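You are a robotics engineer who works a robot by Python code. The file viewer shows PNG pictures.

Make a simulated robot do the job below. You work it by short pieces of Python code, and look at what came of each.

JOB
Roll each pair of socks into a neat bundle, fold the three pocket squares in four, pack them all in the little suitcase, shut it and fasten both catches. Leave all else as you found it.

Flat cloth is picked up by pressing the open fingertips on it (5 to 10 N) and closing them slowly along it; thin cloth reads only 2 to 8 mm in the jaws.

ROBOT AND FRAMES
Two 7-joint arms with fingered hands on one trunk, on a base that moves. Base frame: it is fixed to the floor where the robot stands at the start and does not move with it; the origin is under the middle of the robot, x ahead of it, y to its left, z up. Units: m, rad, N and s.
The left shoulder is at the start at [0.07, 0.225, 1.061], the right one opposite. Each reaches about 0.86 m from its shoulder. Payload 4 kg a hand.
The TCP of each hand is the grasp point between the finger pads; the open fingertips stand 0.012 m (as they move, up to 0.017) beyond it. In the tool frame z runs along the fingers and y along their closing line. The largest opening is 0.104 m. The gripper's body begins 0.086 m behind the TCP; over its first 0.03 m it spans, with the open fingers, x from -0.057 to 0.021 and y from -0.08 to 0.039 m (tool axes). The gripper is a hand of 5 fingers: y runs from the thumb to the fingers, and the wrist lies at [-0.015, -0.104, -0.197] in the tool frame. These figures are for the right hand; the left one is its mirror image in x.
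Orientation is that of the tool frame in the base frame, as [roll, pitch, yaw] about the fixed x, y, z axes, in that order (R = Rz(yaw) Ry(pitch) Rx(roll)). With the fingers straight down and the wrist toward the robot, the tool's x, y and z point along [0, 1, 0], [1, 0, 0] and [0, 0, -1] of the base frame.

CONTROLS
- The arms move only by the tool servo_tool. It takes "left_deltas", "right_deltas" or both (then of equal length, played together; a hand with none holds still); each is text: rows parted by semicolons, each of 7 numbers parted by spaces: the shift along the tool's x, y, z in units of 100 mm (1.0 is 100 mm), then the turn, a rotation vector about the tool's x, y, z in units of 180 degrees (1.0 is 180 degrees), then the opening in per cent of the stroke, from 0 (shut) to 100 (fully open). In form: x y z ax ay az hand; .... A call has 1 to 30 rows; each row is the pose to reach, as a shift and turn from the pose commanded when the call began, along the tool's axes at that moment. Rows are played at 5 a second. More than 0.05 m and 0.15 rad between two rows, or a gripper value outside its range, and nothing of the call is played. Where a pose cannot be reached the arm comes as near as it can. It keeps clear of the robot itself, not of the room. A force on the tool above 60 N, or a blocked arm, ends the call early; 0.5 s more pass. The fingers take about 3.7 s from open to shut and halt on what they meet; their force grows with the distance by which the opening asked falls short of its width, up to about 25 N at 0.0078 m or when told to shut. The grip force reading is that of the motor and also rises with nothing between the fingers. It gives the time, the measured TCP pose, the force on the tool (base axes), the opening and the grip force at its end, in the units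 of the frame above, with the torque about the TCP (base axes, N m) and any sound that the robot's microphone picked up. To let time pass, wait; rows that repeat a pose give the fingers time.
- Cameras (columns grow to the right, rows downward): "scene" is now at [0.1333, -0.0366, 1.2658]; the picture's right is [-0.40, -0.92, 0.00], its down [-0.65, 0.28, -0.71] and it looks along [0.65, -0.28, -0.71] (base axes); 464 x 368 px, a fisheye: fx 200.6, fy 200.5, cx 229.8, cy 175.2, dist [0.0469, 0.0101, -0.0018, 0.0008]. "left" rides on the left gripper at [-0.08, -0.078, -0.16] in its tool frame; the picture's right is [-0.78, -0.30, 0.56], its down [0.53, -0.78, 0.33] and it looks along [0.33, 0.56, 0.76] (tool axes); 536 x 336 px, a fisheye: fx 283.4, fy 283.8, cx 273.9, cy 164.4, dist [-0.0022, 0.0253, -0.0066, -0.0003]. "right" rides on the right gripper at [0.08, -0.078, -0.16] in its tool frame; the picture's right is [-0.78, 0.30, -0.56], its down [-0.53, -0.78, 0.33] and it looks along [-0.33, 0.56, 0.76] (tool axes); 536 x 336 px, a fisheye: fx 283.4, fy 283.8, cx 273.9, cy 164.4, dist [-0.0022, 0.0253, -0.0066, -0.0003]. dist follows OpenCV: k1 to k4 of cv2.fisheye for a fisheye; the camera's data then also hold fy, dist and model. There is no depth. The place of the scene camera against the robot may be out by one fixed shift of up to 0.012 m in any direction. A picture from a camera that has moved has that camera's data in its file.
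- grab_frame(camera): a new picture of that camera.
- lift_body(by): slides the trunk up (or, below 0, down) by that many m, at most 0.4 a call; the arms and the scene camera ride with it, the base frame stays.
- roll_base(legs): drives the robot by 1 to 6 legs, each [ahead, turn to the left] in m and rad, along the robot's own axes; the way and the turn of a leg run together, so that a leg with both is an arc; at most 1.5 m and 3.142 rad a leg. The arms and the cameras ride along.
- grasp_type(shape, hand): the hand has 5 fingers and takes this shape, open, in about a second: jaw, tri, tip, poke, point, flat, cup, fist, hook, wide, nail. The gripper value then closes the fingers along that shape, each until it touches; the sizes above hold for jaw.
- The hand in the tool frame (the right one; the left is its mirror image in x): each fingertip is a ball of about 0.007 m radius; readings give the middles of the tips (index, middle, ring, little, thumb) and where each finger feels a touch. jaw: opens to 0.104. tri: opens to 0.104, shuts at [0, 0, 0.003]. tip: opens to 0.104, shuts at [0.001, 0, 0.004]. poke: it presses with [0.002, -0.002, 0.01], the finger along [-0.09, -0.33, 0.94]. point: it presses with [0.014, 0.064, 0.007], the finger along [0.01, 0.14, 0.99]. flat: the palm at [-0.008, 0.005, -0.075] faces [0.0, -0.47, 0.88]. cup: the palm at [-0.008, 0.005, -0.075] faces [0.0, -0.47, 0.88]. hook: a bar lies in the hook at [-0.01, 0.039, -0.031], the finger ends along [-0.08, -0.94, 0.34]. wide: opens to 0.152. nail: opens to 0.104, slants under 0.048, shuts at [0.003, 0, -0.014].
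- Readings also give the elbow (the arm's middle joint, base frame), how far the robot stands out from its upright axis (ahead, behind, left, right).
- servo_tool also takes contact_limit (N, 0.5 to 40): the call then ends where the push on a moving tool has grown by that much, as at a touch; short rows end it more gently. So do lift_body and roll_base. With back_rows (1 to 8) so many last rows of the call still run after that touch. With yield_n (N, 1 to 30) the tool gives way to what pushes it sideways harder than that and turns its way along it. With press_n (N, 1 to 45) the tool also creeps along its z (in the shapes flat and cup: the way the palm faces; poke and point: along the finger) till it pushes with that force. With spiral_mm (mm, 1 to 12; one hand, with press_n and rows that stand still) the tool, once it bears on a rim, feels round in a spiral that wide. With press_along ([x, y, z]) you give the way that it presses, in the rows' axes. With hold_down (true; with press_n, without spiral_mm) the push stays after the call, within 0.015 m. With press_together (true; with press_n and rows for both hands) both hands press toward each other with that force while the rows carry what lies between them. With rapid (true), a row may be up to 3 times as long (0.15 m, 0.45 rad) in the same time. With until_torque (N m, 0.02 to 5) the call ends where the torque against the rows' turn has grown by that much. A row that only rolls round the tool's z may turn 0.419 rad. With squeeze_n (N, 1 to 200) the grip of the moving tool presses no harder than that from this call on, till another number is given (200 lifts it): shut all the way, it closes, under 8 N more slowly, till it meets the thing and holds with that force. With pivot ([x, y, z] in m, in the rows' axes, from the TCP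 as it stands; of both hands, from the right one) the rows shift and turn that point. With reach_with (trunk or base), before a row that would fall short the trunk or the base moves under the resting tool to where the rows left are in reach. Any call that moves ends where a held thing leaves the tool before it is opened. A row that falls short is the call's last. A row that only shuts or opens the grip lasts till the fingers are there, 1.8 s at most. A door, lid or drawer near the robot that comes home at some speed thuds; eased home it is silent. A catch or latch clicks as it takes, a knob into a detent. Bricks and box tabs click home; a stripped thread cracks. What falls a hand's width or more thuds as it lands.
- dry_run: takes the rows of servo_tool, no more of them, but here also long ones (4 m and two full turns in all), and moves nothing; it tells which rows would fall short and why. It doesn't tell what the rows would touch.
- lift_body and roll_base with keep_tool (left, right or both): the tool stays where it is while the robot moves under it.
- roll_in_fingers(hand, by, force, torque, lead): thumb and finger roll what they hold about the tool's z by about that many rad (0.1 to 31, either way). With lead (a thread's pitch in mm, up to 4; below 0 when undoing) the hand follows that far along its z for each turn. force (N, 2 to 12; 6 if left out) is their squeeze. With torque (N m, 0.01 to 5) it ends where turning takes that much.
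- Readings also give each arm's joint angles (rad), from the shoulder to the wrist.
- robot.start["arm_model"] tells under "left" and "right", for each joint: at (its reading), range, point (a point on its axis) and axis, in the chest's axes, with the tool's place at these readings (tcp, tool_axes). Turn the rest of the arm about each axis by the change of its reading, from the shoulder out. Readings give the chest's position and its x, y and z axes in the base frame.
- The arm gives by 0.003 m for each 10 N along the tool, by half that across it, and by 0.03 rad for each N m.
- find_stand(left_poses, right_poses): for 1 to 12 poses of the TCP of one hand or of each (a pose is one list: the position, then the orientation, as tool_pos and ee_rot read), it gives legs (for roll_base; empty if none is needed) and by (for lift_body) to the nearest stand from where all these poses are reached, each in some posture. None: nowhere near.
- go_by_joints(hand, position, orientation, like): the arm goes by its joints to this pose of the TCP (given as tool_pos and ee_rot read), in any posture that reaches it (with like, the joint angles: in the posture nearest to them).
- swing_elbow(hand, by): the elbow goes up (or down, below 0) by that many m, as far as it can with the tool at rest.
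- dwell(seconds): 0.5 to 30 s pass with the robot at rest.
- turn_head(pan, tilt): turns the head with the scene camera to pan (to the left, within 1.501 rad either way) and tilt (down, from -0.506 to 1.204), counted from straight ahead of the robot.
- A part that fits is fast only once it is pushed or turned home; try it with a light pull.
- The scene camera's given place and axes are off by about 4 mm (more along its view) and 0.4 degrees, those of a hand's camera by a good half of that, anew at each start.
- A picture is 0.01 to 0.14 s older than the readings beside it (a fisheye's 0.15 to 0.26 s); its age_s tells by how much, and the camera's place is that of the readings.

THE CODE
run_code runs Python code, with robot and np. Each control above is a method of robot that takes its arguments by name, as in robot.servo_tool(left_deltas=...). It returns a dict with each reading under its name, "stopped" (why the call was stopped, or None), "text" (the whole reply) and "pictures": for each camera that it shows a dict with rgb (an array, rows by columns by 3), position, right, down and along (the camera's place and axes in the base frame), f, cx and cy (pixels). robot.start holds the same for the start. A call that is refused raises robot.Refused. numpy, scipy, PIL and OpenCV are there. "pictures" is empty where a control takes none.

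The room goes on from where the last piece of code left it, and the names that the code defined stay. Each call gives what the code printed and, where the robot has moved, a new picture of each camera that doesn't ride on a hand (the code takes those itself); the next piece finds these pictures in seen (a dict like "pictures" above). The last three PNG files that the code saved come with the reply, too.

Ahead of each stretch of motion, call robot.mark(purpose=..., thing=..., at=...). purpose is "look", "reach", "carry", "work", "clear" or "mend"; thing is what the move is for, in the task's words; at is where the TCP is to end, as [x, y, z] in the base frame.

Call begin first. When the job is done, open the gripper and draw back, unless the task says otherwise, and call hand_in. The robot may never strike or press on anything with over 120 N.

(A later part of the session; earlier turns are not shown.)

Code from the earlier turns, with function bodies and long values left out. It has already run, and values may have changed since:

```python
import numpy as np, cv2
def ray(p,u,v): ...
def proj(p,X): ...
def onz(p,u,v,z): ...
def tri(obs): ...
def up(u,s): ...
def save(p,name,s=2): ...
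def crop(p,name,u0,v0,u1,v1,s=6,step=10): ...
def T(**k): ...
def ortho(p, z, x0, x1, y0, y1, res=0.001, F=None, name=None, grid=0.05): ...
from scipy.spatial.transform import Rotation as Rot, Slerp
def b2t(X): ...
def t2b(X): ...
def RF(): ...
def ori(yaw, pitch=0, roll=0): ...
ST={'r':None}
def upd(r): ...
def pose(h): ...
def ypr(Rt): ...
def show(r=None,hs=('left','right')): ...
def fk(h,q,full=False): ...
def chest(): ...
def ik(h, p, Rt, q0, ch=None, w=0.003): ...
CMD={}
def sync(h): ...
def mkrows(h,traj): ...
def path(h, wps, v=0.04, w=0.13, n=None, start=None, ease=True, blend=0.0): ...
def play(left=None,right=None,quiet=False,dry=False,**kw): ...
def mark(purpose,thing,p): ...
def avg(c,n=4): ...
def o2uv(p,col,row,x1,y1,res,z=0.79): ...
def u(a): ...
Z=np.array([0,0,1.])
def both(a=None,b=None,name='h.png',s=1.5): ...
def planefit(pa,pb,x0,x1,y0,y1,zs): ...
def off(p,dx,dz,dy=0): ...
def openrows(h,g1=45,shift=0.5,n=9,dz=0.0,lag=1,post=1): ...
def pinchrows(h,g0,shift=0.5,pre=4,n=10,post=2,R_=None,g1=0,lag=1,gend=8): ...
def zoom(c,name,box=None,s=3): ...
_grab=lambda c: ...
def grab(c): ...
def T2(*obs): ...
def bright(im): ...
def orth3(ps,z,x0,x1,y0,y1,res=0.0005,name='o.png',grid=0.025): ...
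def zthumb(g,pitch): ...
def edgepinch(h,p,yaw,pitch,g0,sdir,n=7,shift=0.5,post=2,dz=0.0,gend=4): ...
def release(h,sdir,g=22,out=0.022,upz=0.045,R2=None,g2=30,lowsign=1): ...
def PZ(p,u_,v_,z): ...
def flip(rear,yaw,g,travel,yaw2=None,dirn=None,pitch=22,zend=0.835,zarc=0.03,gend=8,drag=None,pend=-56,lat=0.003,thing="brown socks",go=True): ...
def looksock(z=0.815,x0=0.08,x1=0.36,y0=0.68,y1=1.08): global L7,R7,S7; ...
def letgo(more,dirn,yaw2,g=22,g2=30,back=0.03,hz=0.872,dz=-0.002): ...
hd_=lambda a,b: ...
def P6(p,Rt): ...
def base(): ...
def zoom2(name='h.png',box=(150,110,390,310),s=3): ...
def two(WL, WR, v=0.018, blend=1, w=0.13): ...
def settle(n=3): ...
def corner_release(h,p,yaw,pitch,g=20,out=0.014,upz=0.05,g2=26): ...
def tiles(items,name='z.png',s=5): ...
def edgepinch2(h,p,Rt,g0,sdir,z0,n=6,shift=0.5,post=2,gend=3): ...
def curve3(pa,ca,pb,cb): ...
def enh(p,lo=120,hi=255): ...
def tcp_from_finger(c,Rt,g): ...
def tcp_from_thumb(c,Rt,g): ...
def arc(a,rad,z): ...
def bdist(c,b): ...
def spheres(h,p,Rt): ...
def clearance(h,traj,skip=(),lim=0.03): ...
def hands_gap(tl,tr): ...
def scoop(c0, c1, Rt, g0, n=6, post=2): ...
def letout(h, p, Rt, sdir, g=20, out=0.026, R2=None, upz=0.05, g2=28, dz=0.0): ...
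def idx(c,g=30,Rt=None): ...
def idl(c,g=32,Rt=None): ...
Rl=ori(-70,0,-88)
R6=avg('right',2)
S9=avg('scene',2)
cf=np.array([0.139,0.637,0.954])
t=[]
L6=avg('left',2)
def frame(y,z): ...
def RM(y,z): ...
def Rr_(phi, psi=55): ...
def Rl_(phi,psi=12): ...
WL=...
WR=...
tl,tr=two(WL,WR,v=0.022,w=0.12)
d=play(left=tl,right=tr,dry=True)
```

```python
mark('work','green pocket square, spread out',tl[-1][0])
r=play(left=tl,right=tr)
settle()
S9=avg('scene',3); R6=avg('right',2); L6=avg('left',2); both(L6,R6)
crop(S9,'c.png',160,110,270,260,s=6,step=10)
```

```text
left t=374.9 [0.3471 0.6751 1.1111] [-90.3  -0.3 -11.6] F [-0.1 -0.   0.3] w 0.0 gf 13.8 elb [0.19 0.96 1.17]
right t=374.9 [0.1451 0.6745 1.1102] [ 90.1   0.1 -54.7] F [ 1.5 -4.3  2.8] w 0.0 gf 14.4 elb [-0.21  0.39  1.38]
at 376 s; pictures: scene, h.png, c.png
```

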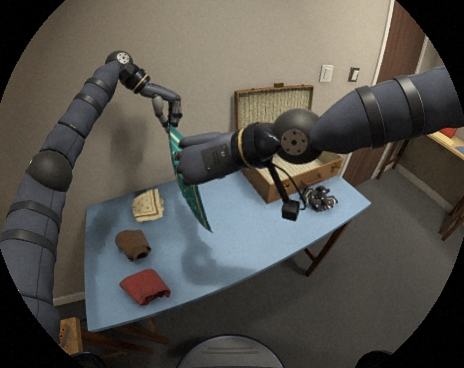

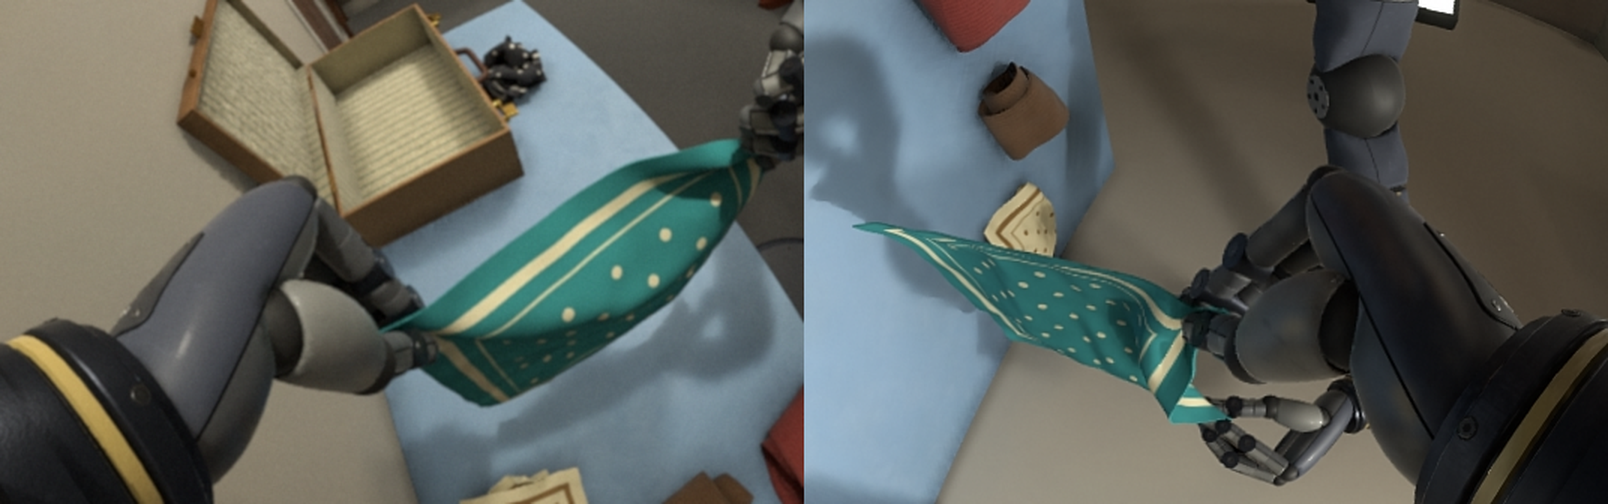

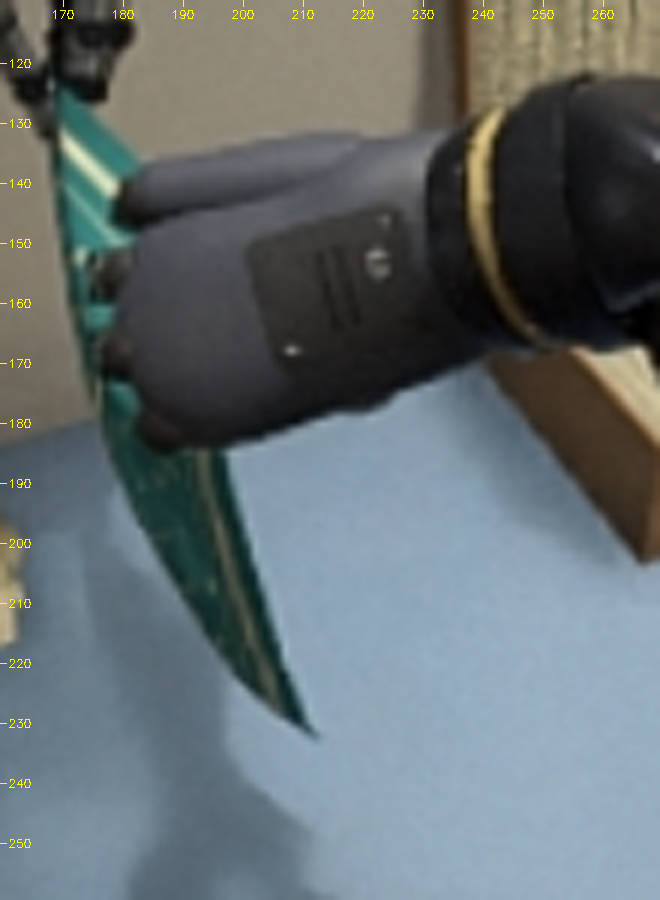

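```python
lo=T2((R6,33,151),(S9,213,233))
crop(R6,'a.png',20,130,320,300,s=4,step=20)
qL=np.array(ST['r']['left_joint angles']); qR=np.array(ST['r']['right_joint angles'])
def chk(h,poses,ch,q):
    for p,Rt in poses:
        q,e1,e2,el=ik(h,np.array(p),Rt,q,ch=ch)
        print(h,np.round(p,3),'err',round(e1,4),round(e2,3),np.round(q,2),np.round(el,2))
    return q
ch=(-0.45,0.76,np.radians(-25),1.14)
q=chk('left',[((0.212,0.63,1.08),Rl_(0)),((0.212,0.72,0.98),Rl_(-10)),((0.212,0.83,0.90),Rl_(-10)),((0.212,0.75,0.88),Rl_(10)),((0.212,0.67,0.825),Rl_(32))],ch,qL)
q2=chk('right',[((-0.003,0.63,1.08),Rr_(0)),((-0.003,0.72,0.98),Rr_(-10)),((-0.003,0.83,0.90),Rr_(-10)),((-0.003,0.75,0.88),Rr_(10)),((-0.003,0.67,0.825),Rr_(35))],ch,qR)
chk('left',[((0.05,0.72,0.9),ori(-50,20)),((-0.005,0.72,0.805),ori(-25,55)),((0.06,0.72,0.9),ori(-15,25)),((0.15,0.72,0.9),ori(0,-10)),((0.21,0.72,0.83),ori(15,-42))],ch,q)
chk('right',[((-0.005,0.72,0.805),ori(20,55)),((0.06,0.72,0.9),ori(15,25)),((0.15,0.72,0.9),ori(0,-10)),((0.21,0.72,0.83),ori(-10,-38))],ch,q2);
```

```text
[0.1361 0.6527 0.874 ] [0.0017 0.0017]
left [0.212 0.63  1.08 ] err 0.0 0.0 [ 1.59  0.41 -1.    0.77  1.74 -1.63 -0.64] [0.04 0.91 1.16]
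left [0.212 0.72  0.98 ] err 0.0 0.0 [ 1.24  0.74 -0.87  1.11  1.88 -1.46 -0.79] [0.02 1.02 1.07]
left [0.212 0.83  0.9  ] err 0.0 0.0 [ 1.02  0.93 -0.82  1.11  1.97 -1.46 -1.05] [-0.02  1.09  1.04]
left [0.212 0.75  0.88 ] err 0.0 0.0 [ 1.21  0.69 -1.04  1.05  1.66 -1.5  -0.77] [0.02 1.01 1.06]
left [0.212 0.67  0.825] err 0.0001 0.0 [ 1.35  0.2  -1.27  0.47  1.43 -1.56 -0.77] [0.02 0.84 1.07]
right [-0.003  0.63   1.08 ] err 0.0 0.0 [ 2.5   0.35 -2.33  2.18 -0.58 -0.19  1.68] [-0.34  0.35  1.38]
right [-0.003  0.72   0.98 ] err 0.0 0.0 [ 2.52 -0.23 -2.38  2.13 -0.25 -0.52  1.62] [-0.26  0.53  1.39]
right [-0.003  0.83   0.9  ] err 0.0001 0.0 [ 2.05 -0.38 -2.17  1.89  0.28 -0.71  0.88] [-0.18  0.54  1.27]
right [-0.003  0.75   0.88 ] err 0.0 0.0 [ 1.65  0.12 -2.17  2.02 -0.35 -0.66  1.  ] [-0.19  0.37  1.15]
right [-0.003  0.67   0.825] err 0.0001 0.0 [ 1.5   0.28 -2.45  1.82 -1.36 -0.9   2.02] [-0.23  0.32  1.1 ]
left [0.05 0.72 0.9 ] err 0.0001 0.0 [ 0.09  0.3  -0.    2.38  0.55 -1.43 -0.07] [-0.21  1.    0.83]
left [-0.005  0.72   0.805] err 0.0001 0.0 [-0.64 -0.13 -0.13  2.16  0.23  0.09 -0.41] [-0.47  0.97  0.87]
left [0.06 0.72 0.9 ] err 0.0001 0.0 [-0.06 -0.38 -0.1   2.43 -0.42 -1.25 -0.1 ] [-0.34  0.82  0.83]
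left [0.15 0.72 0.9 ] err 0.0 0.0 [ 0.65 -0.31  0.2   1.82 -0.57 -1.9   0.04] [-0.15  0.76  0.9 ]
left [0.21 0.72 0.83] err 0.0001 0.0 [ 1.01 -0.11  0.49  0.94 -0.46 -1.93  0.37] [-0.04  0.79  0.98]
right [-0.005  0.72   0.805] err 0.0 0.0 [ 1.11  0.2  -2.18  1.82 -0.92 -1.22  2.09] [-0.24  0.36  0.98]
right [0.06 0.72 0.9 ] err 0.0 0.0 [ 1.61  0.08 -1.94  1.88  0.28 -1.    1.71] [-0.19  0.38  1.15]
right [0.15 0.72 0.9 ] err 0.0001 0.0 [ 1.48 -0.3  -1.52  0.92  1.11 -1.25  0.84] [-0.15  0.5   1.11]
right [0.21 0.72 0.83] err 0.0816 0.199 [ 1.41 -0.38 -1.57  0.51  1.44 -1.29  0.67] [-0.15  0.53  1.09]
at 376 s; pictures: a.png
```

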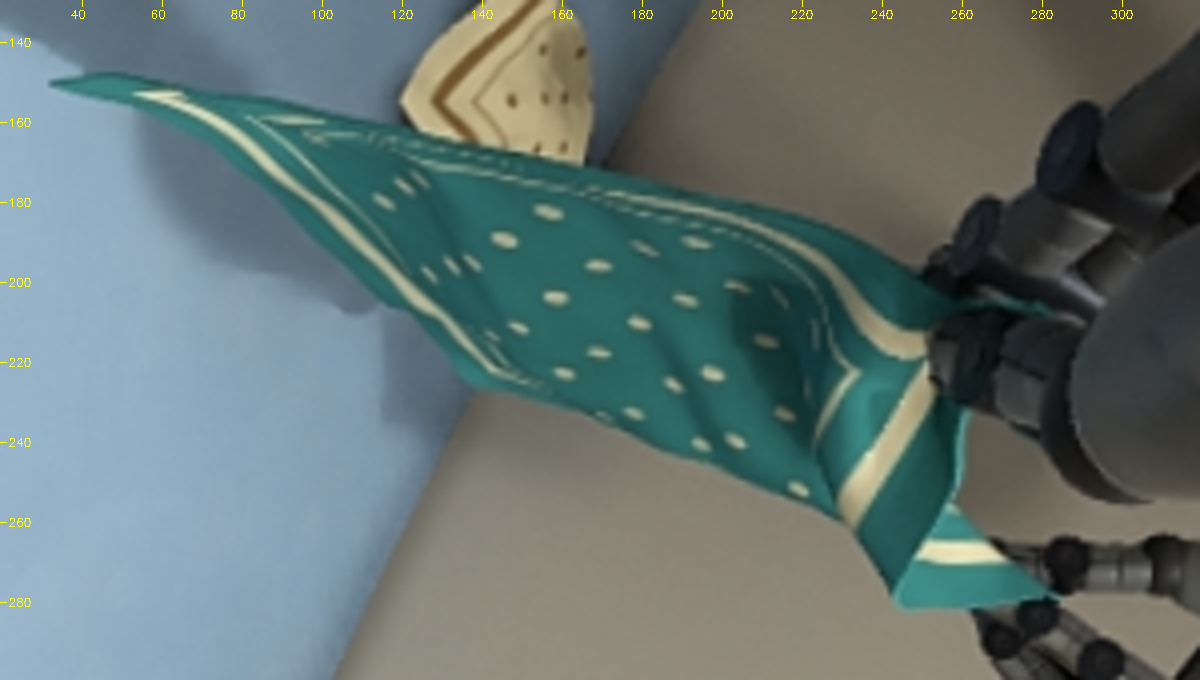

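```python
mark('carry','green pocket square',(0.0,0.63,1.11))
r=robot.roll_base(legs=[[0,0.75],[-0.154,0],[0,-0.745]]); upd(r); sync('left'); sync('right'); show(r); print(base())
r=robot.turn_head(pan=0.12,tilt=0.72); upd(r)
settle()
S9=avg('scene',3); R6=avg('right',2); L6=avg('left',2); both(L6,R6)
orth3([S9,L6,R6],0.7995,-0.08,0.32,0.4,0.9,res=0.001,grid=0.05)
```

```text
left t=381.5 [0.2015 0.6339 1.111 ] [-90.1  -0.3 -11.8] F [ 1.5 -0.5  0.1] w 0.0 gf 13.5 elb [0.04 0.92 1.17]
right t=381.5 [2.0000e-04 6.3250e-01 1.1097e+00] [ 89.9  -0.  -54.5] F [ 1.3 -4.4  2.7] w 0.0 gf 13.5 elb [-0.36  0.35  1.38]
[-0.4478  0.7655 -0.447 ]
at 384 s; pictures: scene, h.png, o.png
```

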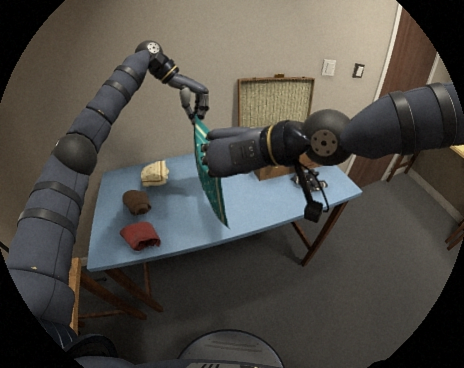

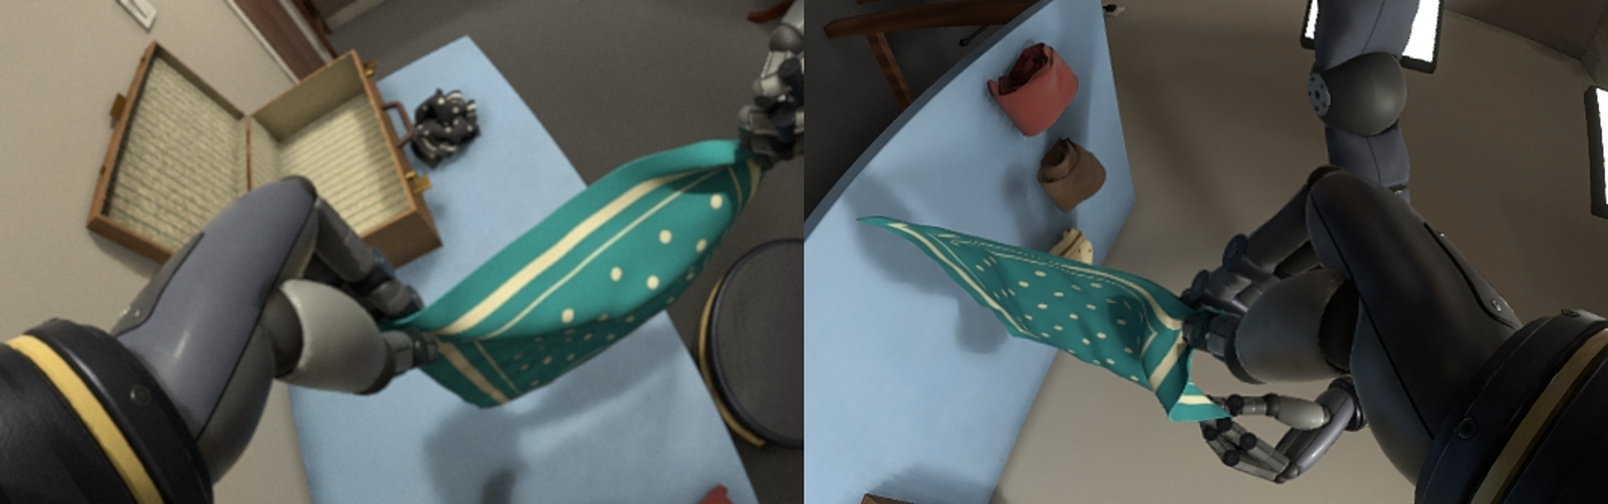

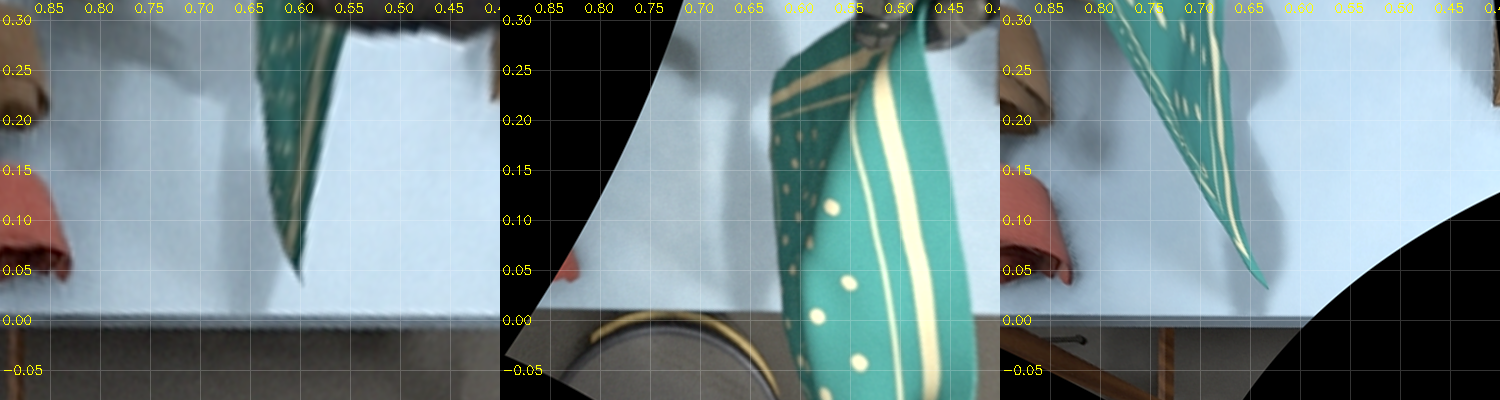

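```python
XR,XL=-0.004,0.214
tl,tr=two([(np.array([XL,0.622,1.055]),Rl_(0),0)],[(np.array([XR,0.622,1.055]),Rr_(0),0)],v=0.014)
mark('work','green pocket square, first fold',(XR,0.67,0.825))
r=play(left=tl,right=tr)
settle()
S9=avg('scene',3); R6=avg('right',2); L6=avg('left',2); both(L6,R6); crop(S9,'c.png',180,110,270,260,s=6,step=10)
```

```text
left t=385.5 [0.214  0.6215 1.0547] [-90.    0.2 -12.1] F [ 0.3 -2.3 -0.2] w 0.0 gf 13.9 elb [0.04 0.91 1.14]
right t=385.5 [-0.0041  0.6218  1.055 ] [ 90.1  -0.1 -55.1] F [ 1.9 -3.1  3.5] w 0.0 gf 13.7 elb [-0.34  0.34  1.37]
at 386 s; pictures: scene, h.png, c.png
```

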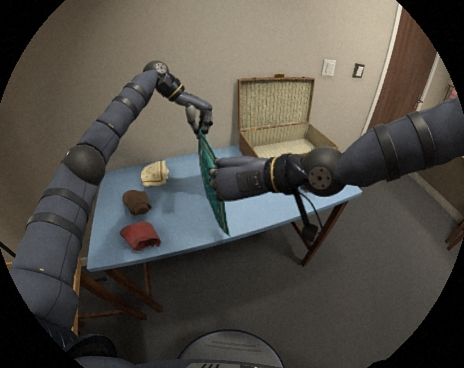

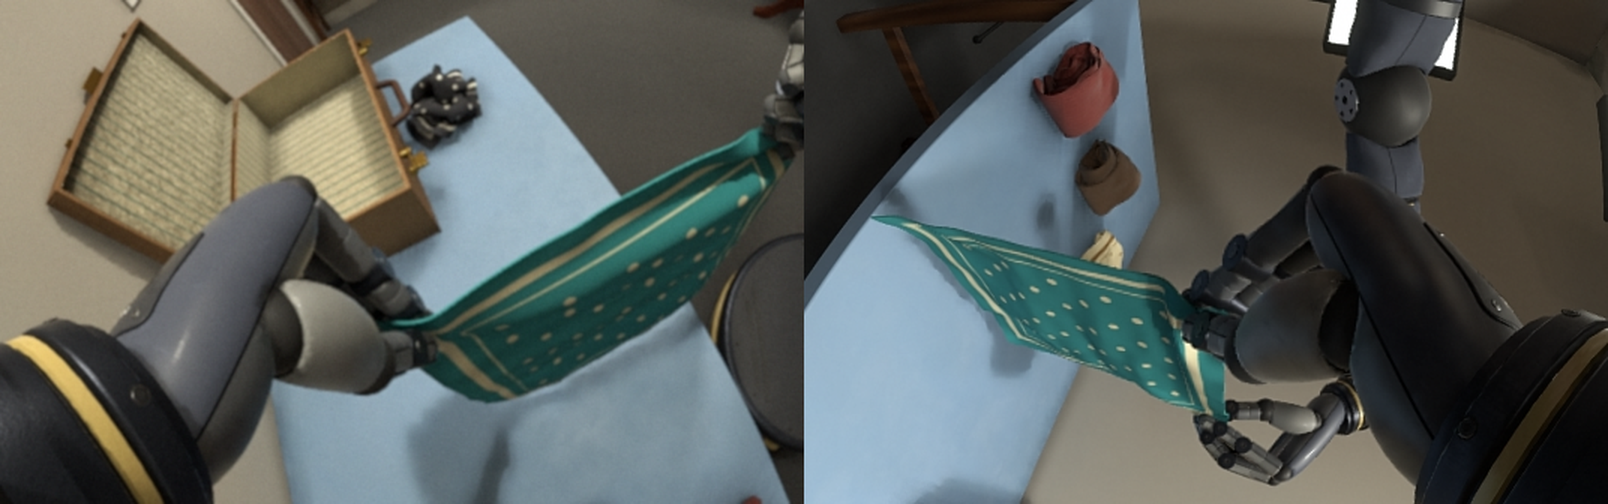

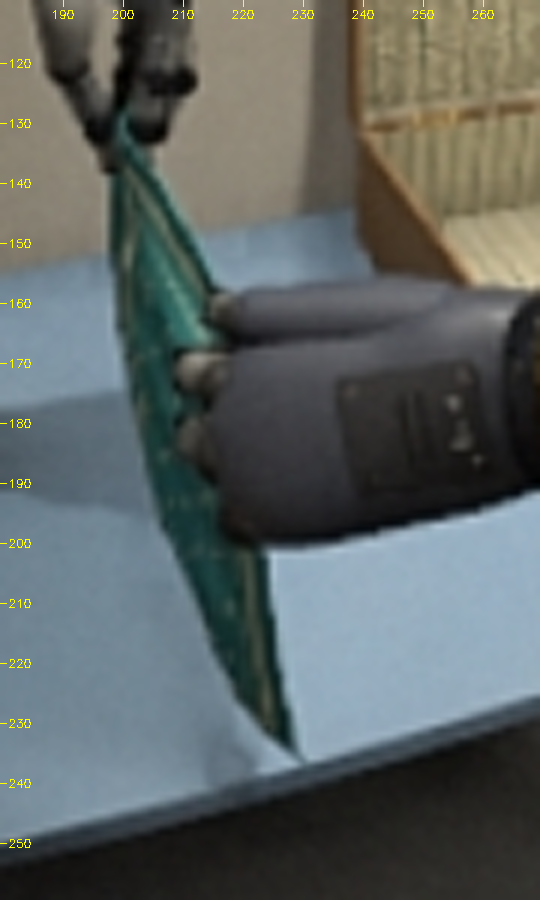

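```python
T2((R6,44,144),(S9,229.5,236))
P_=[(0.634,0.243,-2),(0.655,0.226,-6),(0.707,0.198,-10),(0.775,0.157,-12),(0.826,0.112,-12)]
tl,tr=two([(np.array([XL,y,0.8+h]),Rl_(f),0) for y,h,f in P_],[(np.array([XR,y,0.8+h]),Rr_(f),0) for y,h,f in P_],v=0.014)
P2=[(0.80,0.085,0),(0.74,0.06,18),(0.69,0.04,30)]
a,b=two([(np.array([XL,y,0.8+h]),Rl_(f),0) for y,h,f in P_+P2],[(np.array([XR,y,0.8+h]),Rr_(f),0) for y,h,f in P_+P2],v=0.025)
print(len(tl)); clearance('left',a); clearance('right',b)
d=play(left=a,right=b,dry=True); print(d['text'][:300])
if 'every row is in reach' in d['text']:
    r=play(left=tl,right=tr)
    S9=avg('scene',3); R6=avg('right',2); L6=avg('left',2); both(L6,R6)
    orth3([S9,L6,R6],0.8012,-0.06,0.28,0.58,0.88,res=0.0006,grid=0.025)
```

```text
[-0.0057  0.6124  0.8206] [0.0032 0.0032]
19
left clear {}
right clear {}
every row is in reach
left fingertips at the last pose, as now bent (base frame): [[0.737, 0.403, 0.837], [0.751, 0.402, 0.835], [0.767, 0.396, 0.836], [0.781, 0.384, 0.842], [0.745, 0.411, 0.841]]
right fingertips at the last pose, as now bent (base frame): [[0.539, 0.488, 0.835], [0.543, 0.471, 0.845], [0.547, 0.462, 0.86], [0.542, 0.455, 0.877], [0.537, 0.476, 0.837]]
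every row is in reach
left fingertips at the last pose, as now bent (base frame): [[0.737, 0.403, 0.837], [0.751, 0.402, 0.835], [0.767, 0.396, 0.836], [0.781, 0.384, 0.842], [0.745, 0.411, 0.841]]
right fingertips at the last pose, as now bent (base frame): [[0.539, 0.488, 0.835], [0.543, 0.471, 0.
left t=390.3 [0.2138 0.8258 0.9127] [-89.9  12.  -12.3] F [-1.2 -1.2  1.5] w 0.0 gf 13.8 elb [-0.01  1.09  1.04]
right t=390.3 [-0.0034  0.8263  0.9123] [ 89.9 -11.7 -55. ] F [ 0.3 -4.7  1.9] w 0.0 gf 13.7 elb [-0.17  0.49  1.23]
at 390 s; pictures: scene, h.png, o.png
```

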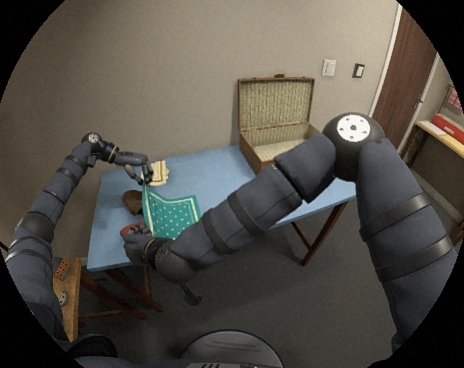

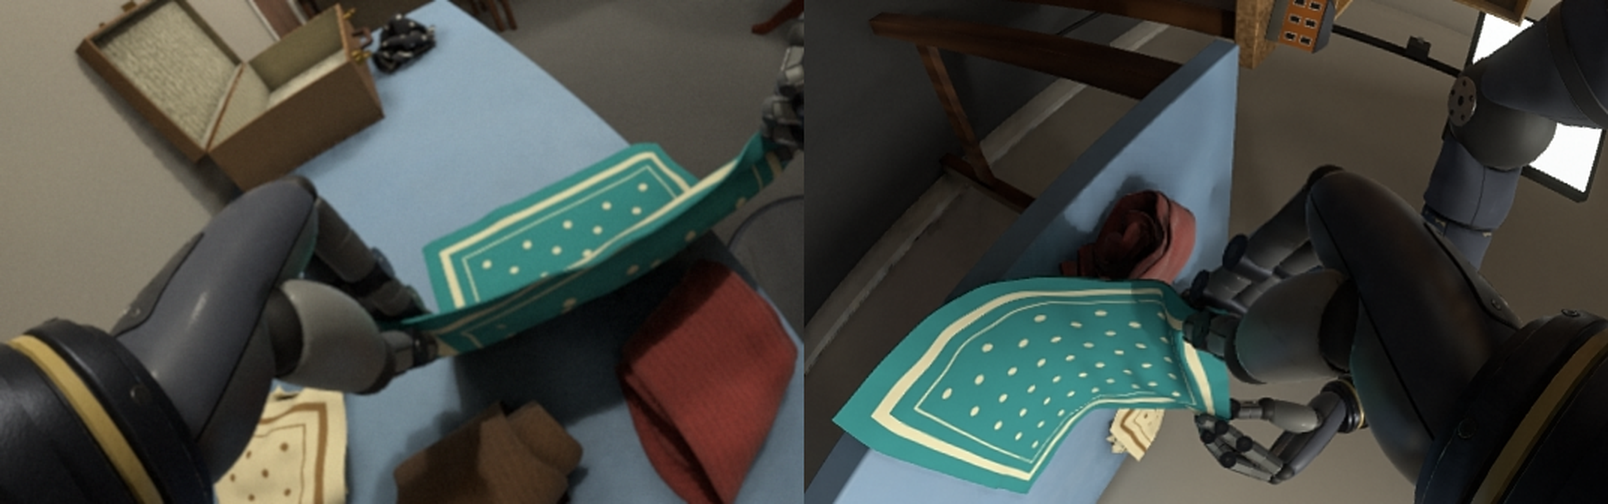

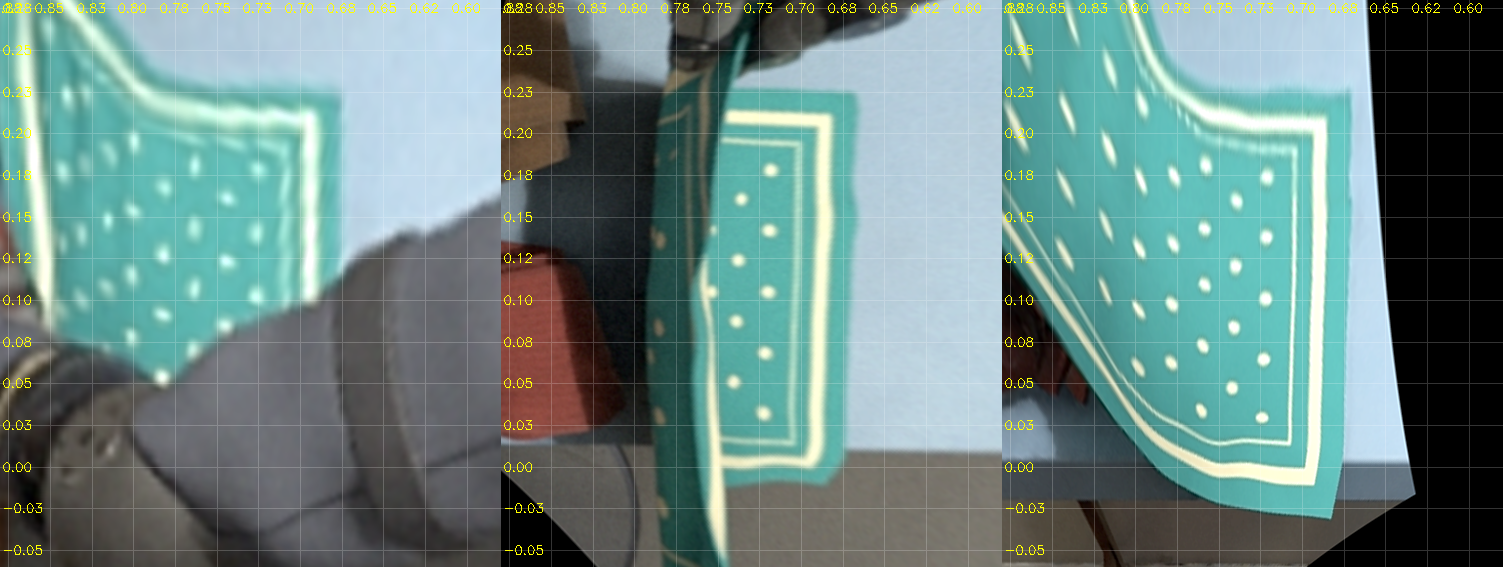

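```python
P2=[(0.80,0.102,0),(0.755,0.075,14),(0.715,0.048,27),(0.690,0.0225,33)]
WL=[(np.array([XL-0.004*min(1,k/2),y-0.003,0.8+h]),Rl_(f,8),0) for k,(y,h,f) in enumerate(P2)]
WR=[(np.array([XR-0.003*min(1,k/2),y+0.005*min(1,k/2),0.8+h-(0.004 if k==3 else 0)]),Rr_(f),0) for k,(y,h,f) in enumerate(P2)]
tl,tr=two(WL,WR,v=0.014); print(len(tl))
d=play(left=tl,right=tr,dry=True); print(d['text'][:200])
if 'every row is in reach' in d['text']:
    r=play(left=tl,right=tr)
    S9=avg('scene',3); R6=avg('right',2); L6=avg('left',2); both(L6,R6)
    orth3([S9,L6,R6],0.805,-0.06,0.28,0.58,0.88,res=0.0006,grid=0.025)
```

```text
14
every row is in reach
left fingertips at the last pose, as now bent (base frame): [[0.733, 0.402, 0.82], [0.747, 0.4, 0.818], [0.762, 0.394, 0.82], [0.775, 0.381, 0.827], [0.741, 0.409, 0.824]]
right fingertips at the last pose, as now bent (base frame): [[0.538, 0.494, 0.814], [0.542, 0.478, 0.824], [0.546, 0.467, 0.838], [0.541, 0.459, 0.854], [0.536, 0.482, 0.815]]
every row is in reach
left fingertips at the last pose, as now bent (base frame): [[0.733, 0.402, 0.82], [0.747, 0.4, 0.818], [0.762, 0.394, 0.82], [0.775, 0.381, 0.827], [0.741, 0.409, 0.824]]
right 
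left t=393.6 [0.2096 0.6864 0.8232] [-90.  -32.8  -7.7] F [ 1.7 -0.1 -0.1] w 0.0 gf 13.3 elb [0.03 0.88 1.06]
right t=393.6 [-0.0073  0.695   0.8185] [ 90.2  33.2 -55.1] F [ 2.8 -4.   3.6] w 0.0 gf 14.4 elb [-0.38  0.33  0.9 ]
at 394 s; pictures: scene, h.png, o.png
```

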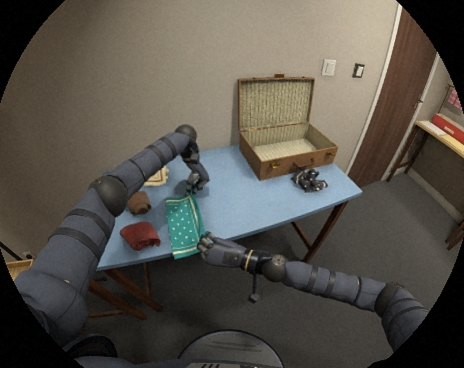

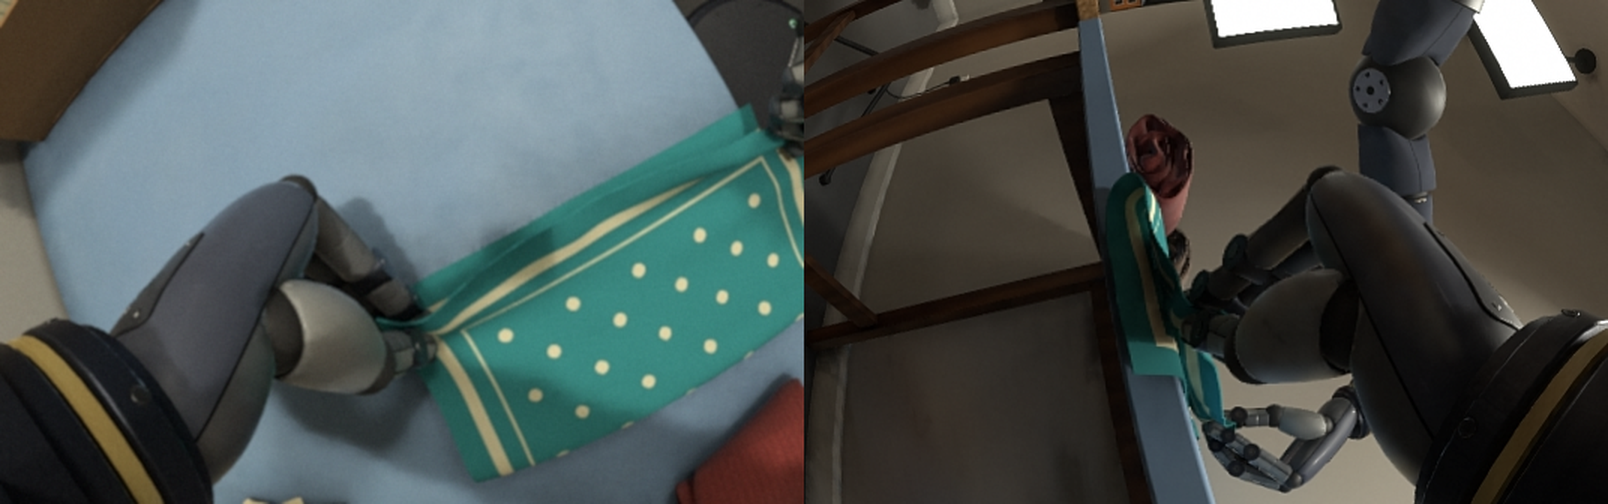

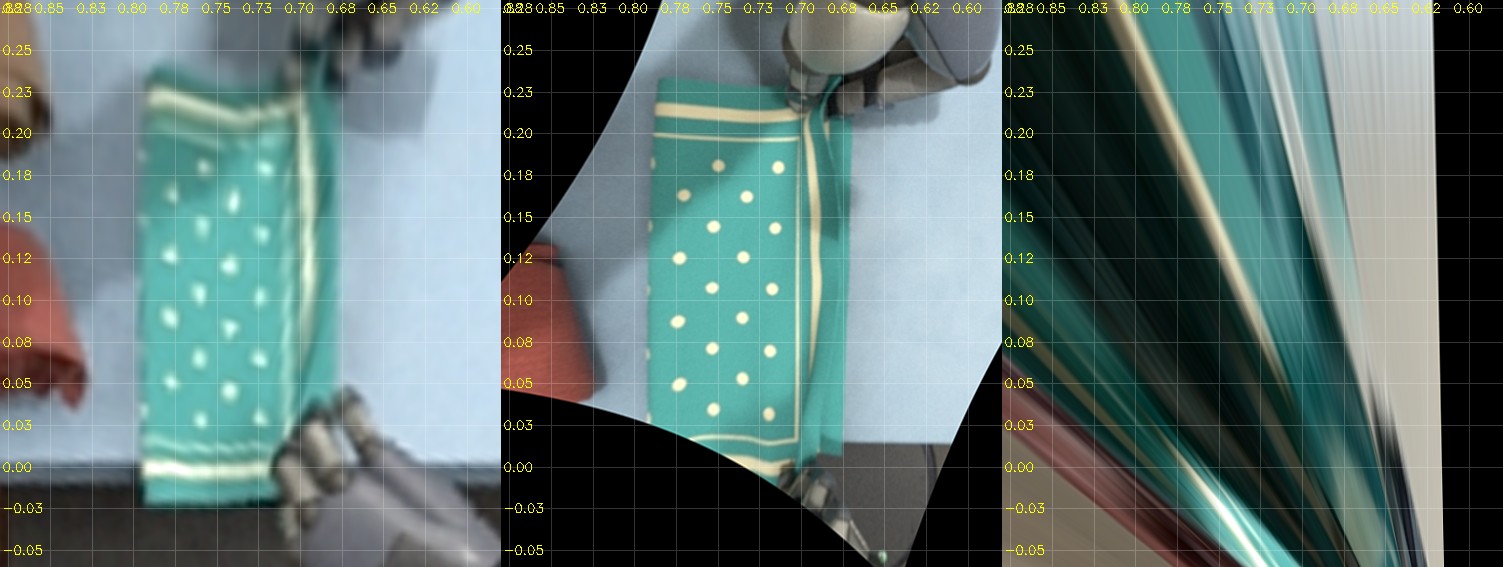

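```python
def letout2(p,Rt,sdir,low,g=18,out=0.028,dz=-0.002,pre=0.003):
    # the lower digit (thumb or finger) stays low and slides out along sdir
    f_=tcp_from_thumb if low=='thumb' else tcp_from_finger
    c=np.array(p)+(Rt.apply([0,-0.008,0.003]) if low=='thumb' else Rt.apply([0,0.007,0.004])); t=[]
    for f,o in [(0.45,pre),(0.6,pre+0.0005),(0.9,pre+0.002),(1,pre+0.007),(1,pre+0.016),(1,pre+out)]:
        t.append((f_(c+u(sdir)*o+Z*dz,Rt,max(1,g*f-6) if f<1 else g),Rt,g*f))
    return t
pl,Rl=CMD['left']; pr,Rr=CMD['right']
tl=letout2(pl,Rl,-90,'finger',dz=-0.002); tr=letout2(pr,Rr,-92,'thumb',dz=-0.001,out=0.026)
tl+=path('left',[(tl[-1][0]+[0,-0.006,0.025],Rl,24),(np.array([0.17,0.67,0.91]),ori(-80,-12,-6),32),(np.array([0.09,0.71,0.92]),ori(-55,15,0),40)],start=tl[-1],v=0.028,blend=1)
tr+=path('right',[(tr[-1][0]+[-0.004,-0.025,0.006],Rr,24),(np.array([-0.03,0.60,0.83]),ori(70,42,-20),30),(np.array([-0.02,0.56,0.84]),ori(62,40,-8),30)],start=tr[-1],n=len(tl)-len(tr),blend=1)
clearance('left',tl); clearance('right',tr); hands_gap(tl,tr); print(len(tl))
d=play(left=tl,right=tr,dry=True); print(d['text'][:300])
if 'every row is in reach' in d['text']:
    mark('clear','green pocket square',tl[-1][0])
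    r=play(left=tl,right=tr)
    S9=avg('scene',3); R6=avg('right',3); L6=avg('left',3); both(L6,R6)
    orth3([S9,L6,R6],0.805,-0.06,0.28,0.58,0.88,res=0.0006,grid=0.025)
```

```text
left clear {}
right clear {}
gap (np.float64(0.137), 'tcp', 'tcp', 14)
17
every row is in reach
left fingertips at the last pose, as now bent (base frame): [[0.629, 0.461, 0.918], [0.642, 0.466, 0.916], [0.657, 0.472, 0.92], [0.672, 0.476, 0.932], [0.631, 0.472, 0.914]]
right fingertips at the last pose, as now bent (base frame): [[0.478, 0.372, 0.84], [0.483, 0.355, 0.838], [0.492, 0.339, 0.843], [0.494, 0.325, 0.854], [0.475, 0.362, 0.835]]
every row is in reach
left fingertips at the last pose, as now bent (base frame): [[0.629, 0.461, 0.918], [0.642, 0.466, 0.916], [0.657, 0.472, 0.92], [0.672, 0.476, 0.932], [0.631, 0.472, 0.914]]
right fingertips at the last pose, as now bent (base frame): [[0.478, 0.372, 0.84], [0.483, 0.355, 0.83
left t=397.6 [0.09   0.7095 0.92  ] [-55.2  15.2   0. ] F [ 0.8 -1.8 -0.1] w 0.0416 gf 0.0 elb [-0.05  1.14  1.04]
right t=397.6 [-0.0202  0.5597  0.8405] [62.3 40.  -8.2] F [ 1.8 -1.9  1.5] w 0.03 gf 0.0 elb [-0.39  0.24  1.02]
at 398 s; pictures: scene, h.png, o.png
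```

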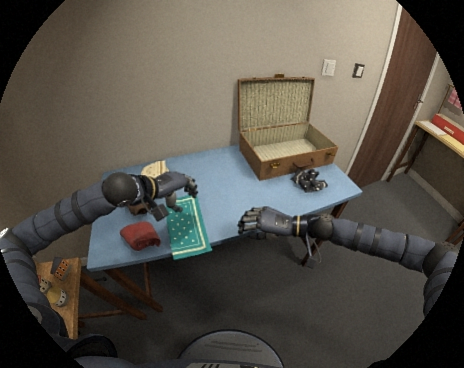

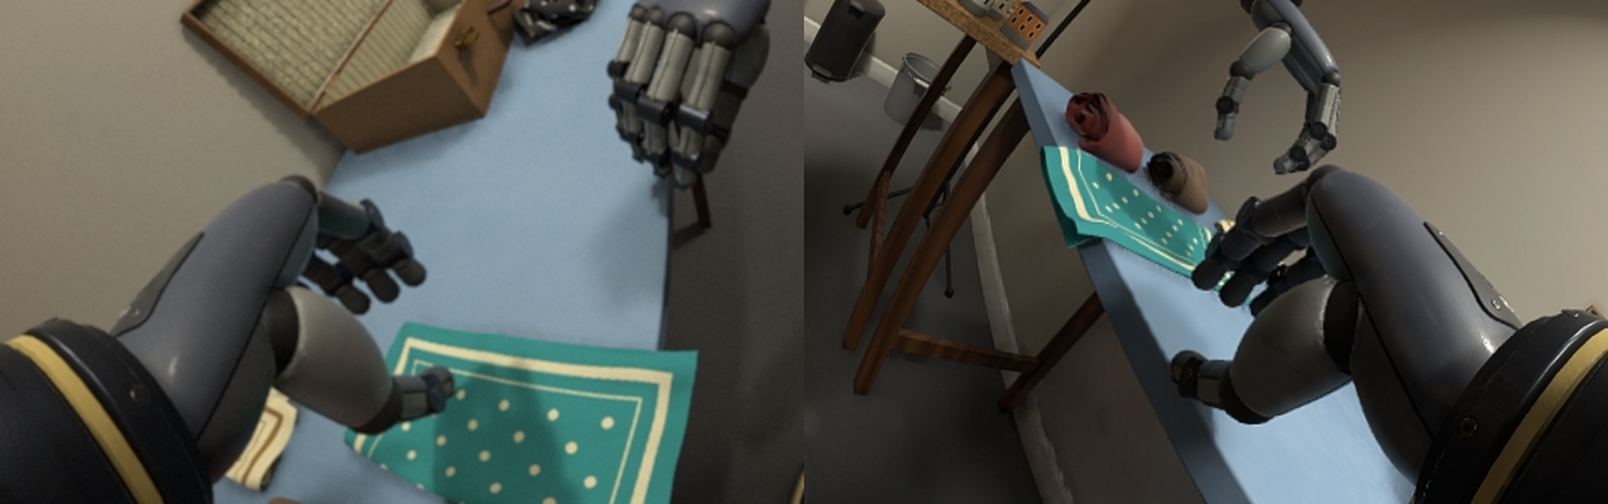

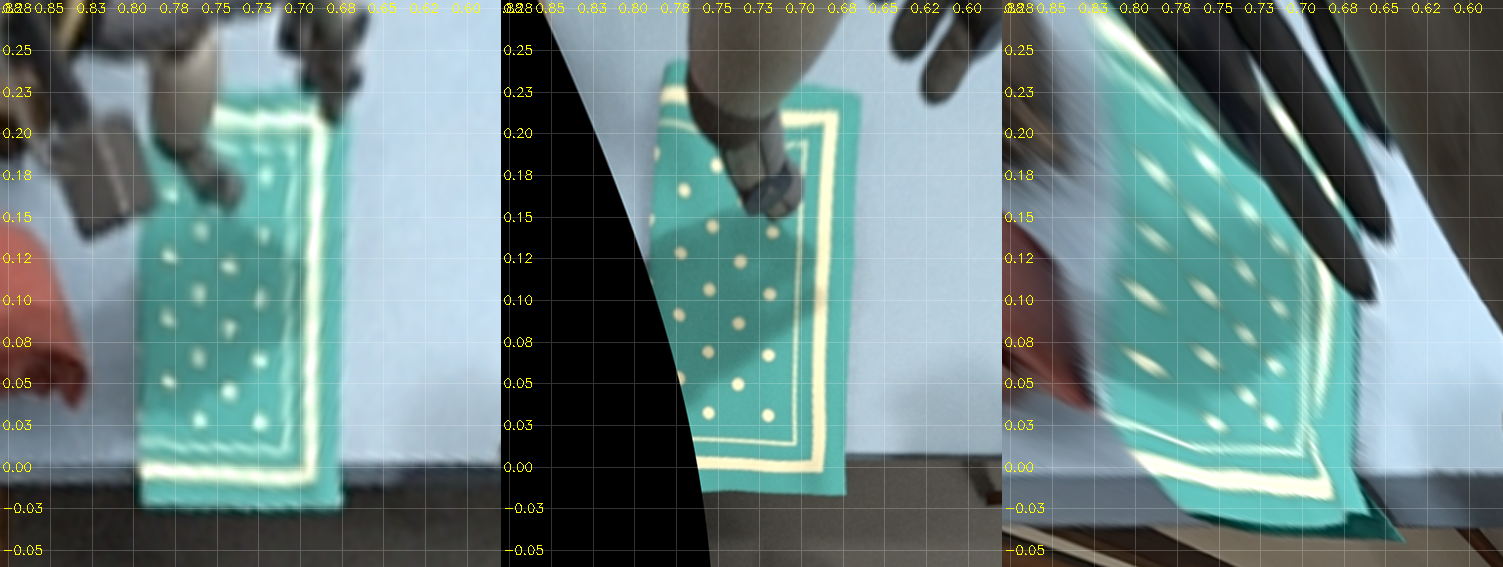

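```python
crop(enh(R6,0,200),'a.png',145,85,235,185,s=9,step=10)
for uv in [(175.5,165),(179,148),(159.5,98),(160,115),(168,140)]:
    print(uv); 
    for yy in (0.675,0.735,0.795):
        o,dv=b2t(R6['position']),None
        A=b2t(onz(R6,*uv,0.80)); s=(yy-o[1])/(A[1]-o[1]); print('   ',np.round(o+s*(A-o),4))
```

```text
(175.5, 165)
    [-0.0148  0.675   0.7837]
    [0.0342 0.735  0.7485]
    [0.0832 0.795  0.7134]
(179, 148)
    [-0.0252  0.675   0.8025]
    [0.0207 0.735  0.7729]
    [0.0667 0.795  0.7434]
(159.5, 98)
    [-0.0752  0.675   0.8358]
    [-0.044  0.735  0.816]
    [-0.0127  0.795   0.7962]
(160, 115)
    [-0.0645  0.675   0.8229]
    [-0.0301  0.735   0.7994]
    [0.0043 0.795  0.7758]
(168, 140)
    [-0.0411  0.675   0.8051]
    [1.000e-04 7.350e-01 7.763e-01]
    [0.0414 0.795  0.7475]
at 398 s; pictures: a.png
```

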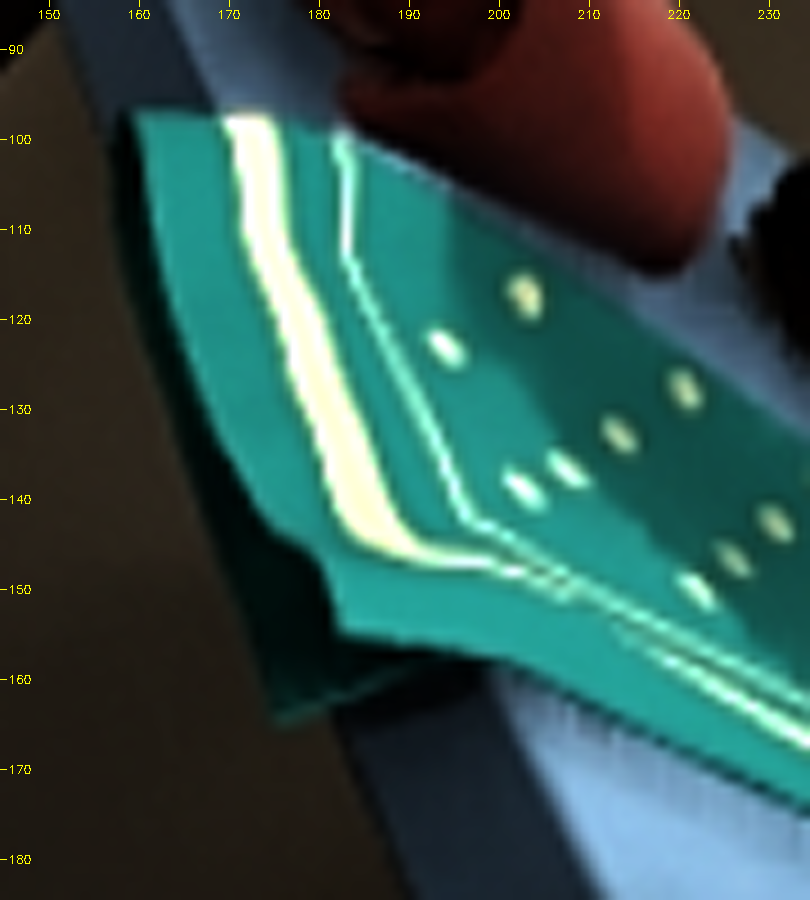

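```python
def G_rows(h,yg,roll,p0=58,pend=-40,yend=None,xend=0.207,XE=0.006):
    yend=yg if yend is None else yend
    Rg=ori(0,p0,roll)
    th=lambda x,z,g: (tcp_from_thumb((XE+x,yg,z),Rg,g),Rg,g)
    app=[(np.array([-0.03,yg+0.005,0.87]),ori(-18*np.sign(-roll),40,roll/2),46),th(-0.045,0.775,48),th(-0.011,0.771,48)]
    close=[]
    for k,(g,z) in enumerate([(43,0.777),(38,0.782),(33,0.787),(28,0.791),(23,0.795),(18,0.798),(13,0.80),(8,0.801),(3,0.8015),(0,0.802),(0,0.802),(0,0.802)]):
        gs=min(48,g+4) if g>0 else 4
        close.append((tcp_from_thumb((XE-0.0105,yg,z),Rg,gs),Rg,g))
    fl=[(0.012,0.845,40),(0.06,0.882,12),(0.13,0.882,-16),(0.182,0.858,-34)]
    flip_=[(np.array([x,yg+(yend-yg)*x/0.2,z]),ori(0,pt,roll),0) for x,z,pt in fl]
    end=[(np.array([xend,yend,0.829]),ori(0,pend,roll),0)]
    return app,close,flip_,end
for roll in (-15,-28):
    app,close,fl,end=G_rows('left',0.729,roll,yend=0.722)
    t=path('left',app+[close[-1]]+fl+end+[(end[0][0]+[0.035,0,0],end[0][1],18)],v=0.06,w=0.14)
    print(len(t)); clearance('left',t)
    d=play(left=t[:30],dry=True); print(d['text'][:330])
```

```text
23
left clear {}
left hand would fall short: row 4, 5, 6, 7 (row 4: joint 4 at its end (1 is at the shoulder); short by 0.021 m and 0.105 rad; another posture of the arm reaches the last pose; with reach_with the robot looks for a place from which the rows are in reach)
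left fingertips at the last pose, as now bent (base frame): [[0.794, 0.409, 0.81], [0.797, 0.426, 0.806], [0.802, 0.442, 0.806], [0.814, 0.455, 0.811], [0.754, 0.43, 0.846]]
left hand would fall short: row 4, 5, 6, 7 (row 4: joint 4 at its end (1 is at the shoulder); short by 0.021 m and 0.105 rad; another posture of the arm reaches the last pose; with reach_with the robot looks for a place from which the rows are in reach)
left fingertips at the last pose, as now bent (base frame): [[0.794, 0.409, 
23
left clear {}
left hand would fall short: row 4, 5, 6 (row 4: joint 4 at its end (1 is at the shoulder); short by 0.018 m and 0.087 rad; another posture of the arm reaches the last pose; with reach_with the robot looks for a place from which the rows are in reach)
left fingertips at the last pose, as now bent (base frame): [[0.795, 0.409, 0.811], [0.795, 0.424, 0.805], [0.798, 0.441, 0.801], [0.808, 0.457, 0.803], [0.754, 0.43, 0.846]]
left hand would fall short: row 4, 5, 6 (row 4: joint 4 at its end (1 is at the shoulder); short by 0.018 m and 0.087 rad; another posture of the arm reaches the last pose; with reach_with the robot looks for a place from which the rows are in reach)
left fingertips at the last pose, as now bent (base frame): [[0.795, 0.409, 0.8
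at 398 s; pictures: scene
```

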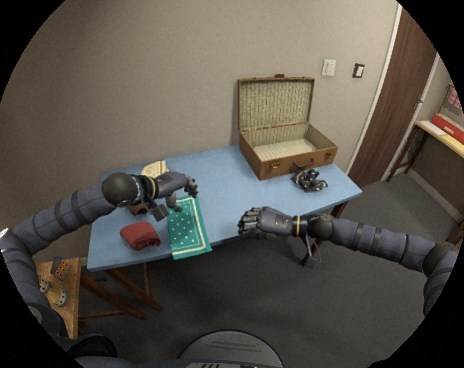

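```python
roll=-20
app,close,fl,end=G_rows('left',0.729,roll,yend=0.722)
for a0 in ([(np.array([0.045,0.72,0.875]),ori(-28,44,-8),46),(np.array([-0.018,0.728,0.838]),ori(-6,58,-17),48)],):
    app2=a0+[(tcp_from_thumb((-0.036,0.729,0.776),ori(0,60,roll),48),ori(0,60,roll),48),app[-1]]
    t=path('left',app2+[close[-1]]+fl+end+[(end[0][0]+[0.035,0,0],end[0][1],18)],v=0.05,w=0.14)
    print(len(t)); clearance('left',t)
    d=play(left=t[:30],dry=True); print(d['text'][:330])
```

```text
23
left clear {}
every row is in reach
left fingertips at the last pose, as now bent (base frame): [[0.794, 0.409, 0.81], [0.796, 0.425, 0.806], [0.801, 0.442, 0.804], [0.812, 0.456, 0.808], [0.754, 0.43, 0.846]]
every row is in reach
left fingertips at the last pose, as now bent (base frame): [[0.794, 0.409, 0.81], [0.796, 0.425, 0.806], [0.801, 0.442, 0.804], [0.812, 0.456, 0.808], [0.754, 0.43, 0.846]]
at 398 s; pictures: scene
```

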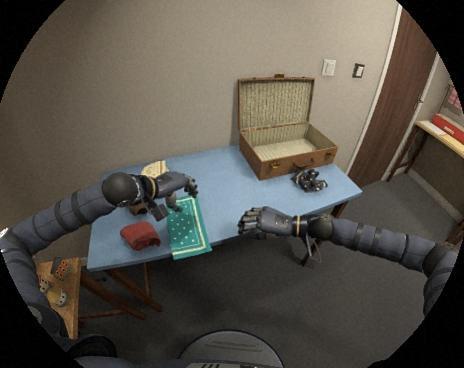

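```python
mark('reach','green pocket square, short edge',close[-1][0])
t=path('left',app2[:3],v=0.026,w=0.12,blend=0.5)
t+=path('left',app2[3:],start=t[-1],v=0.013)
r=play(left=t)
R6=avg('right',2); L6=avg('left',2); both(L6,R6)
```

```text
STOPPED: stopped in row 8 (left hand): the arm was blocked (forearm on something outside); the commanded pose is now the measured one
left t=400.5 [0.0316 0.722  0.8672] [-24.7  46.5  -8.8] F [ 0.8 -2.3  0.4] w 0.0483 gf 0.0 elb [-0.16  1.16  0.94]
at 400 s; pictures: scene, h.png
```

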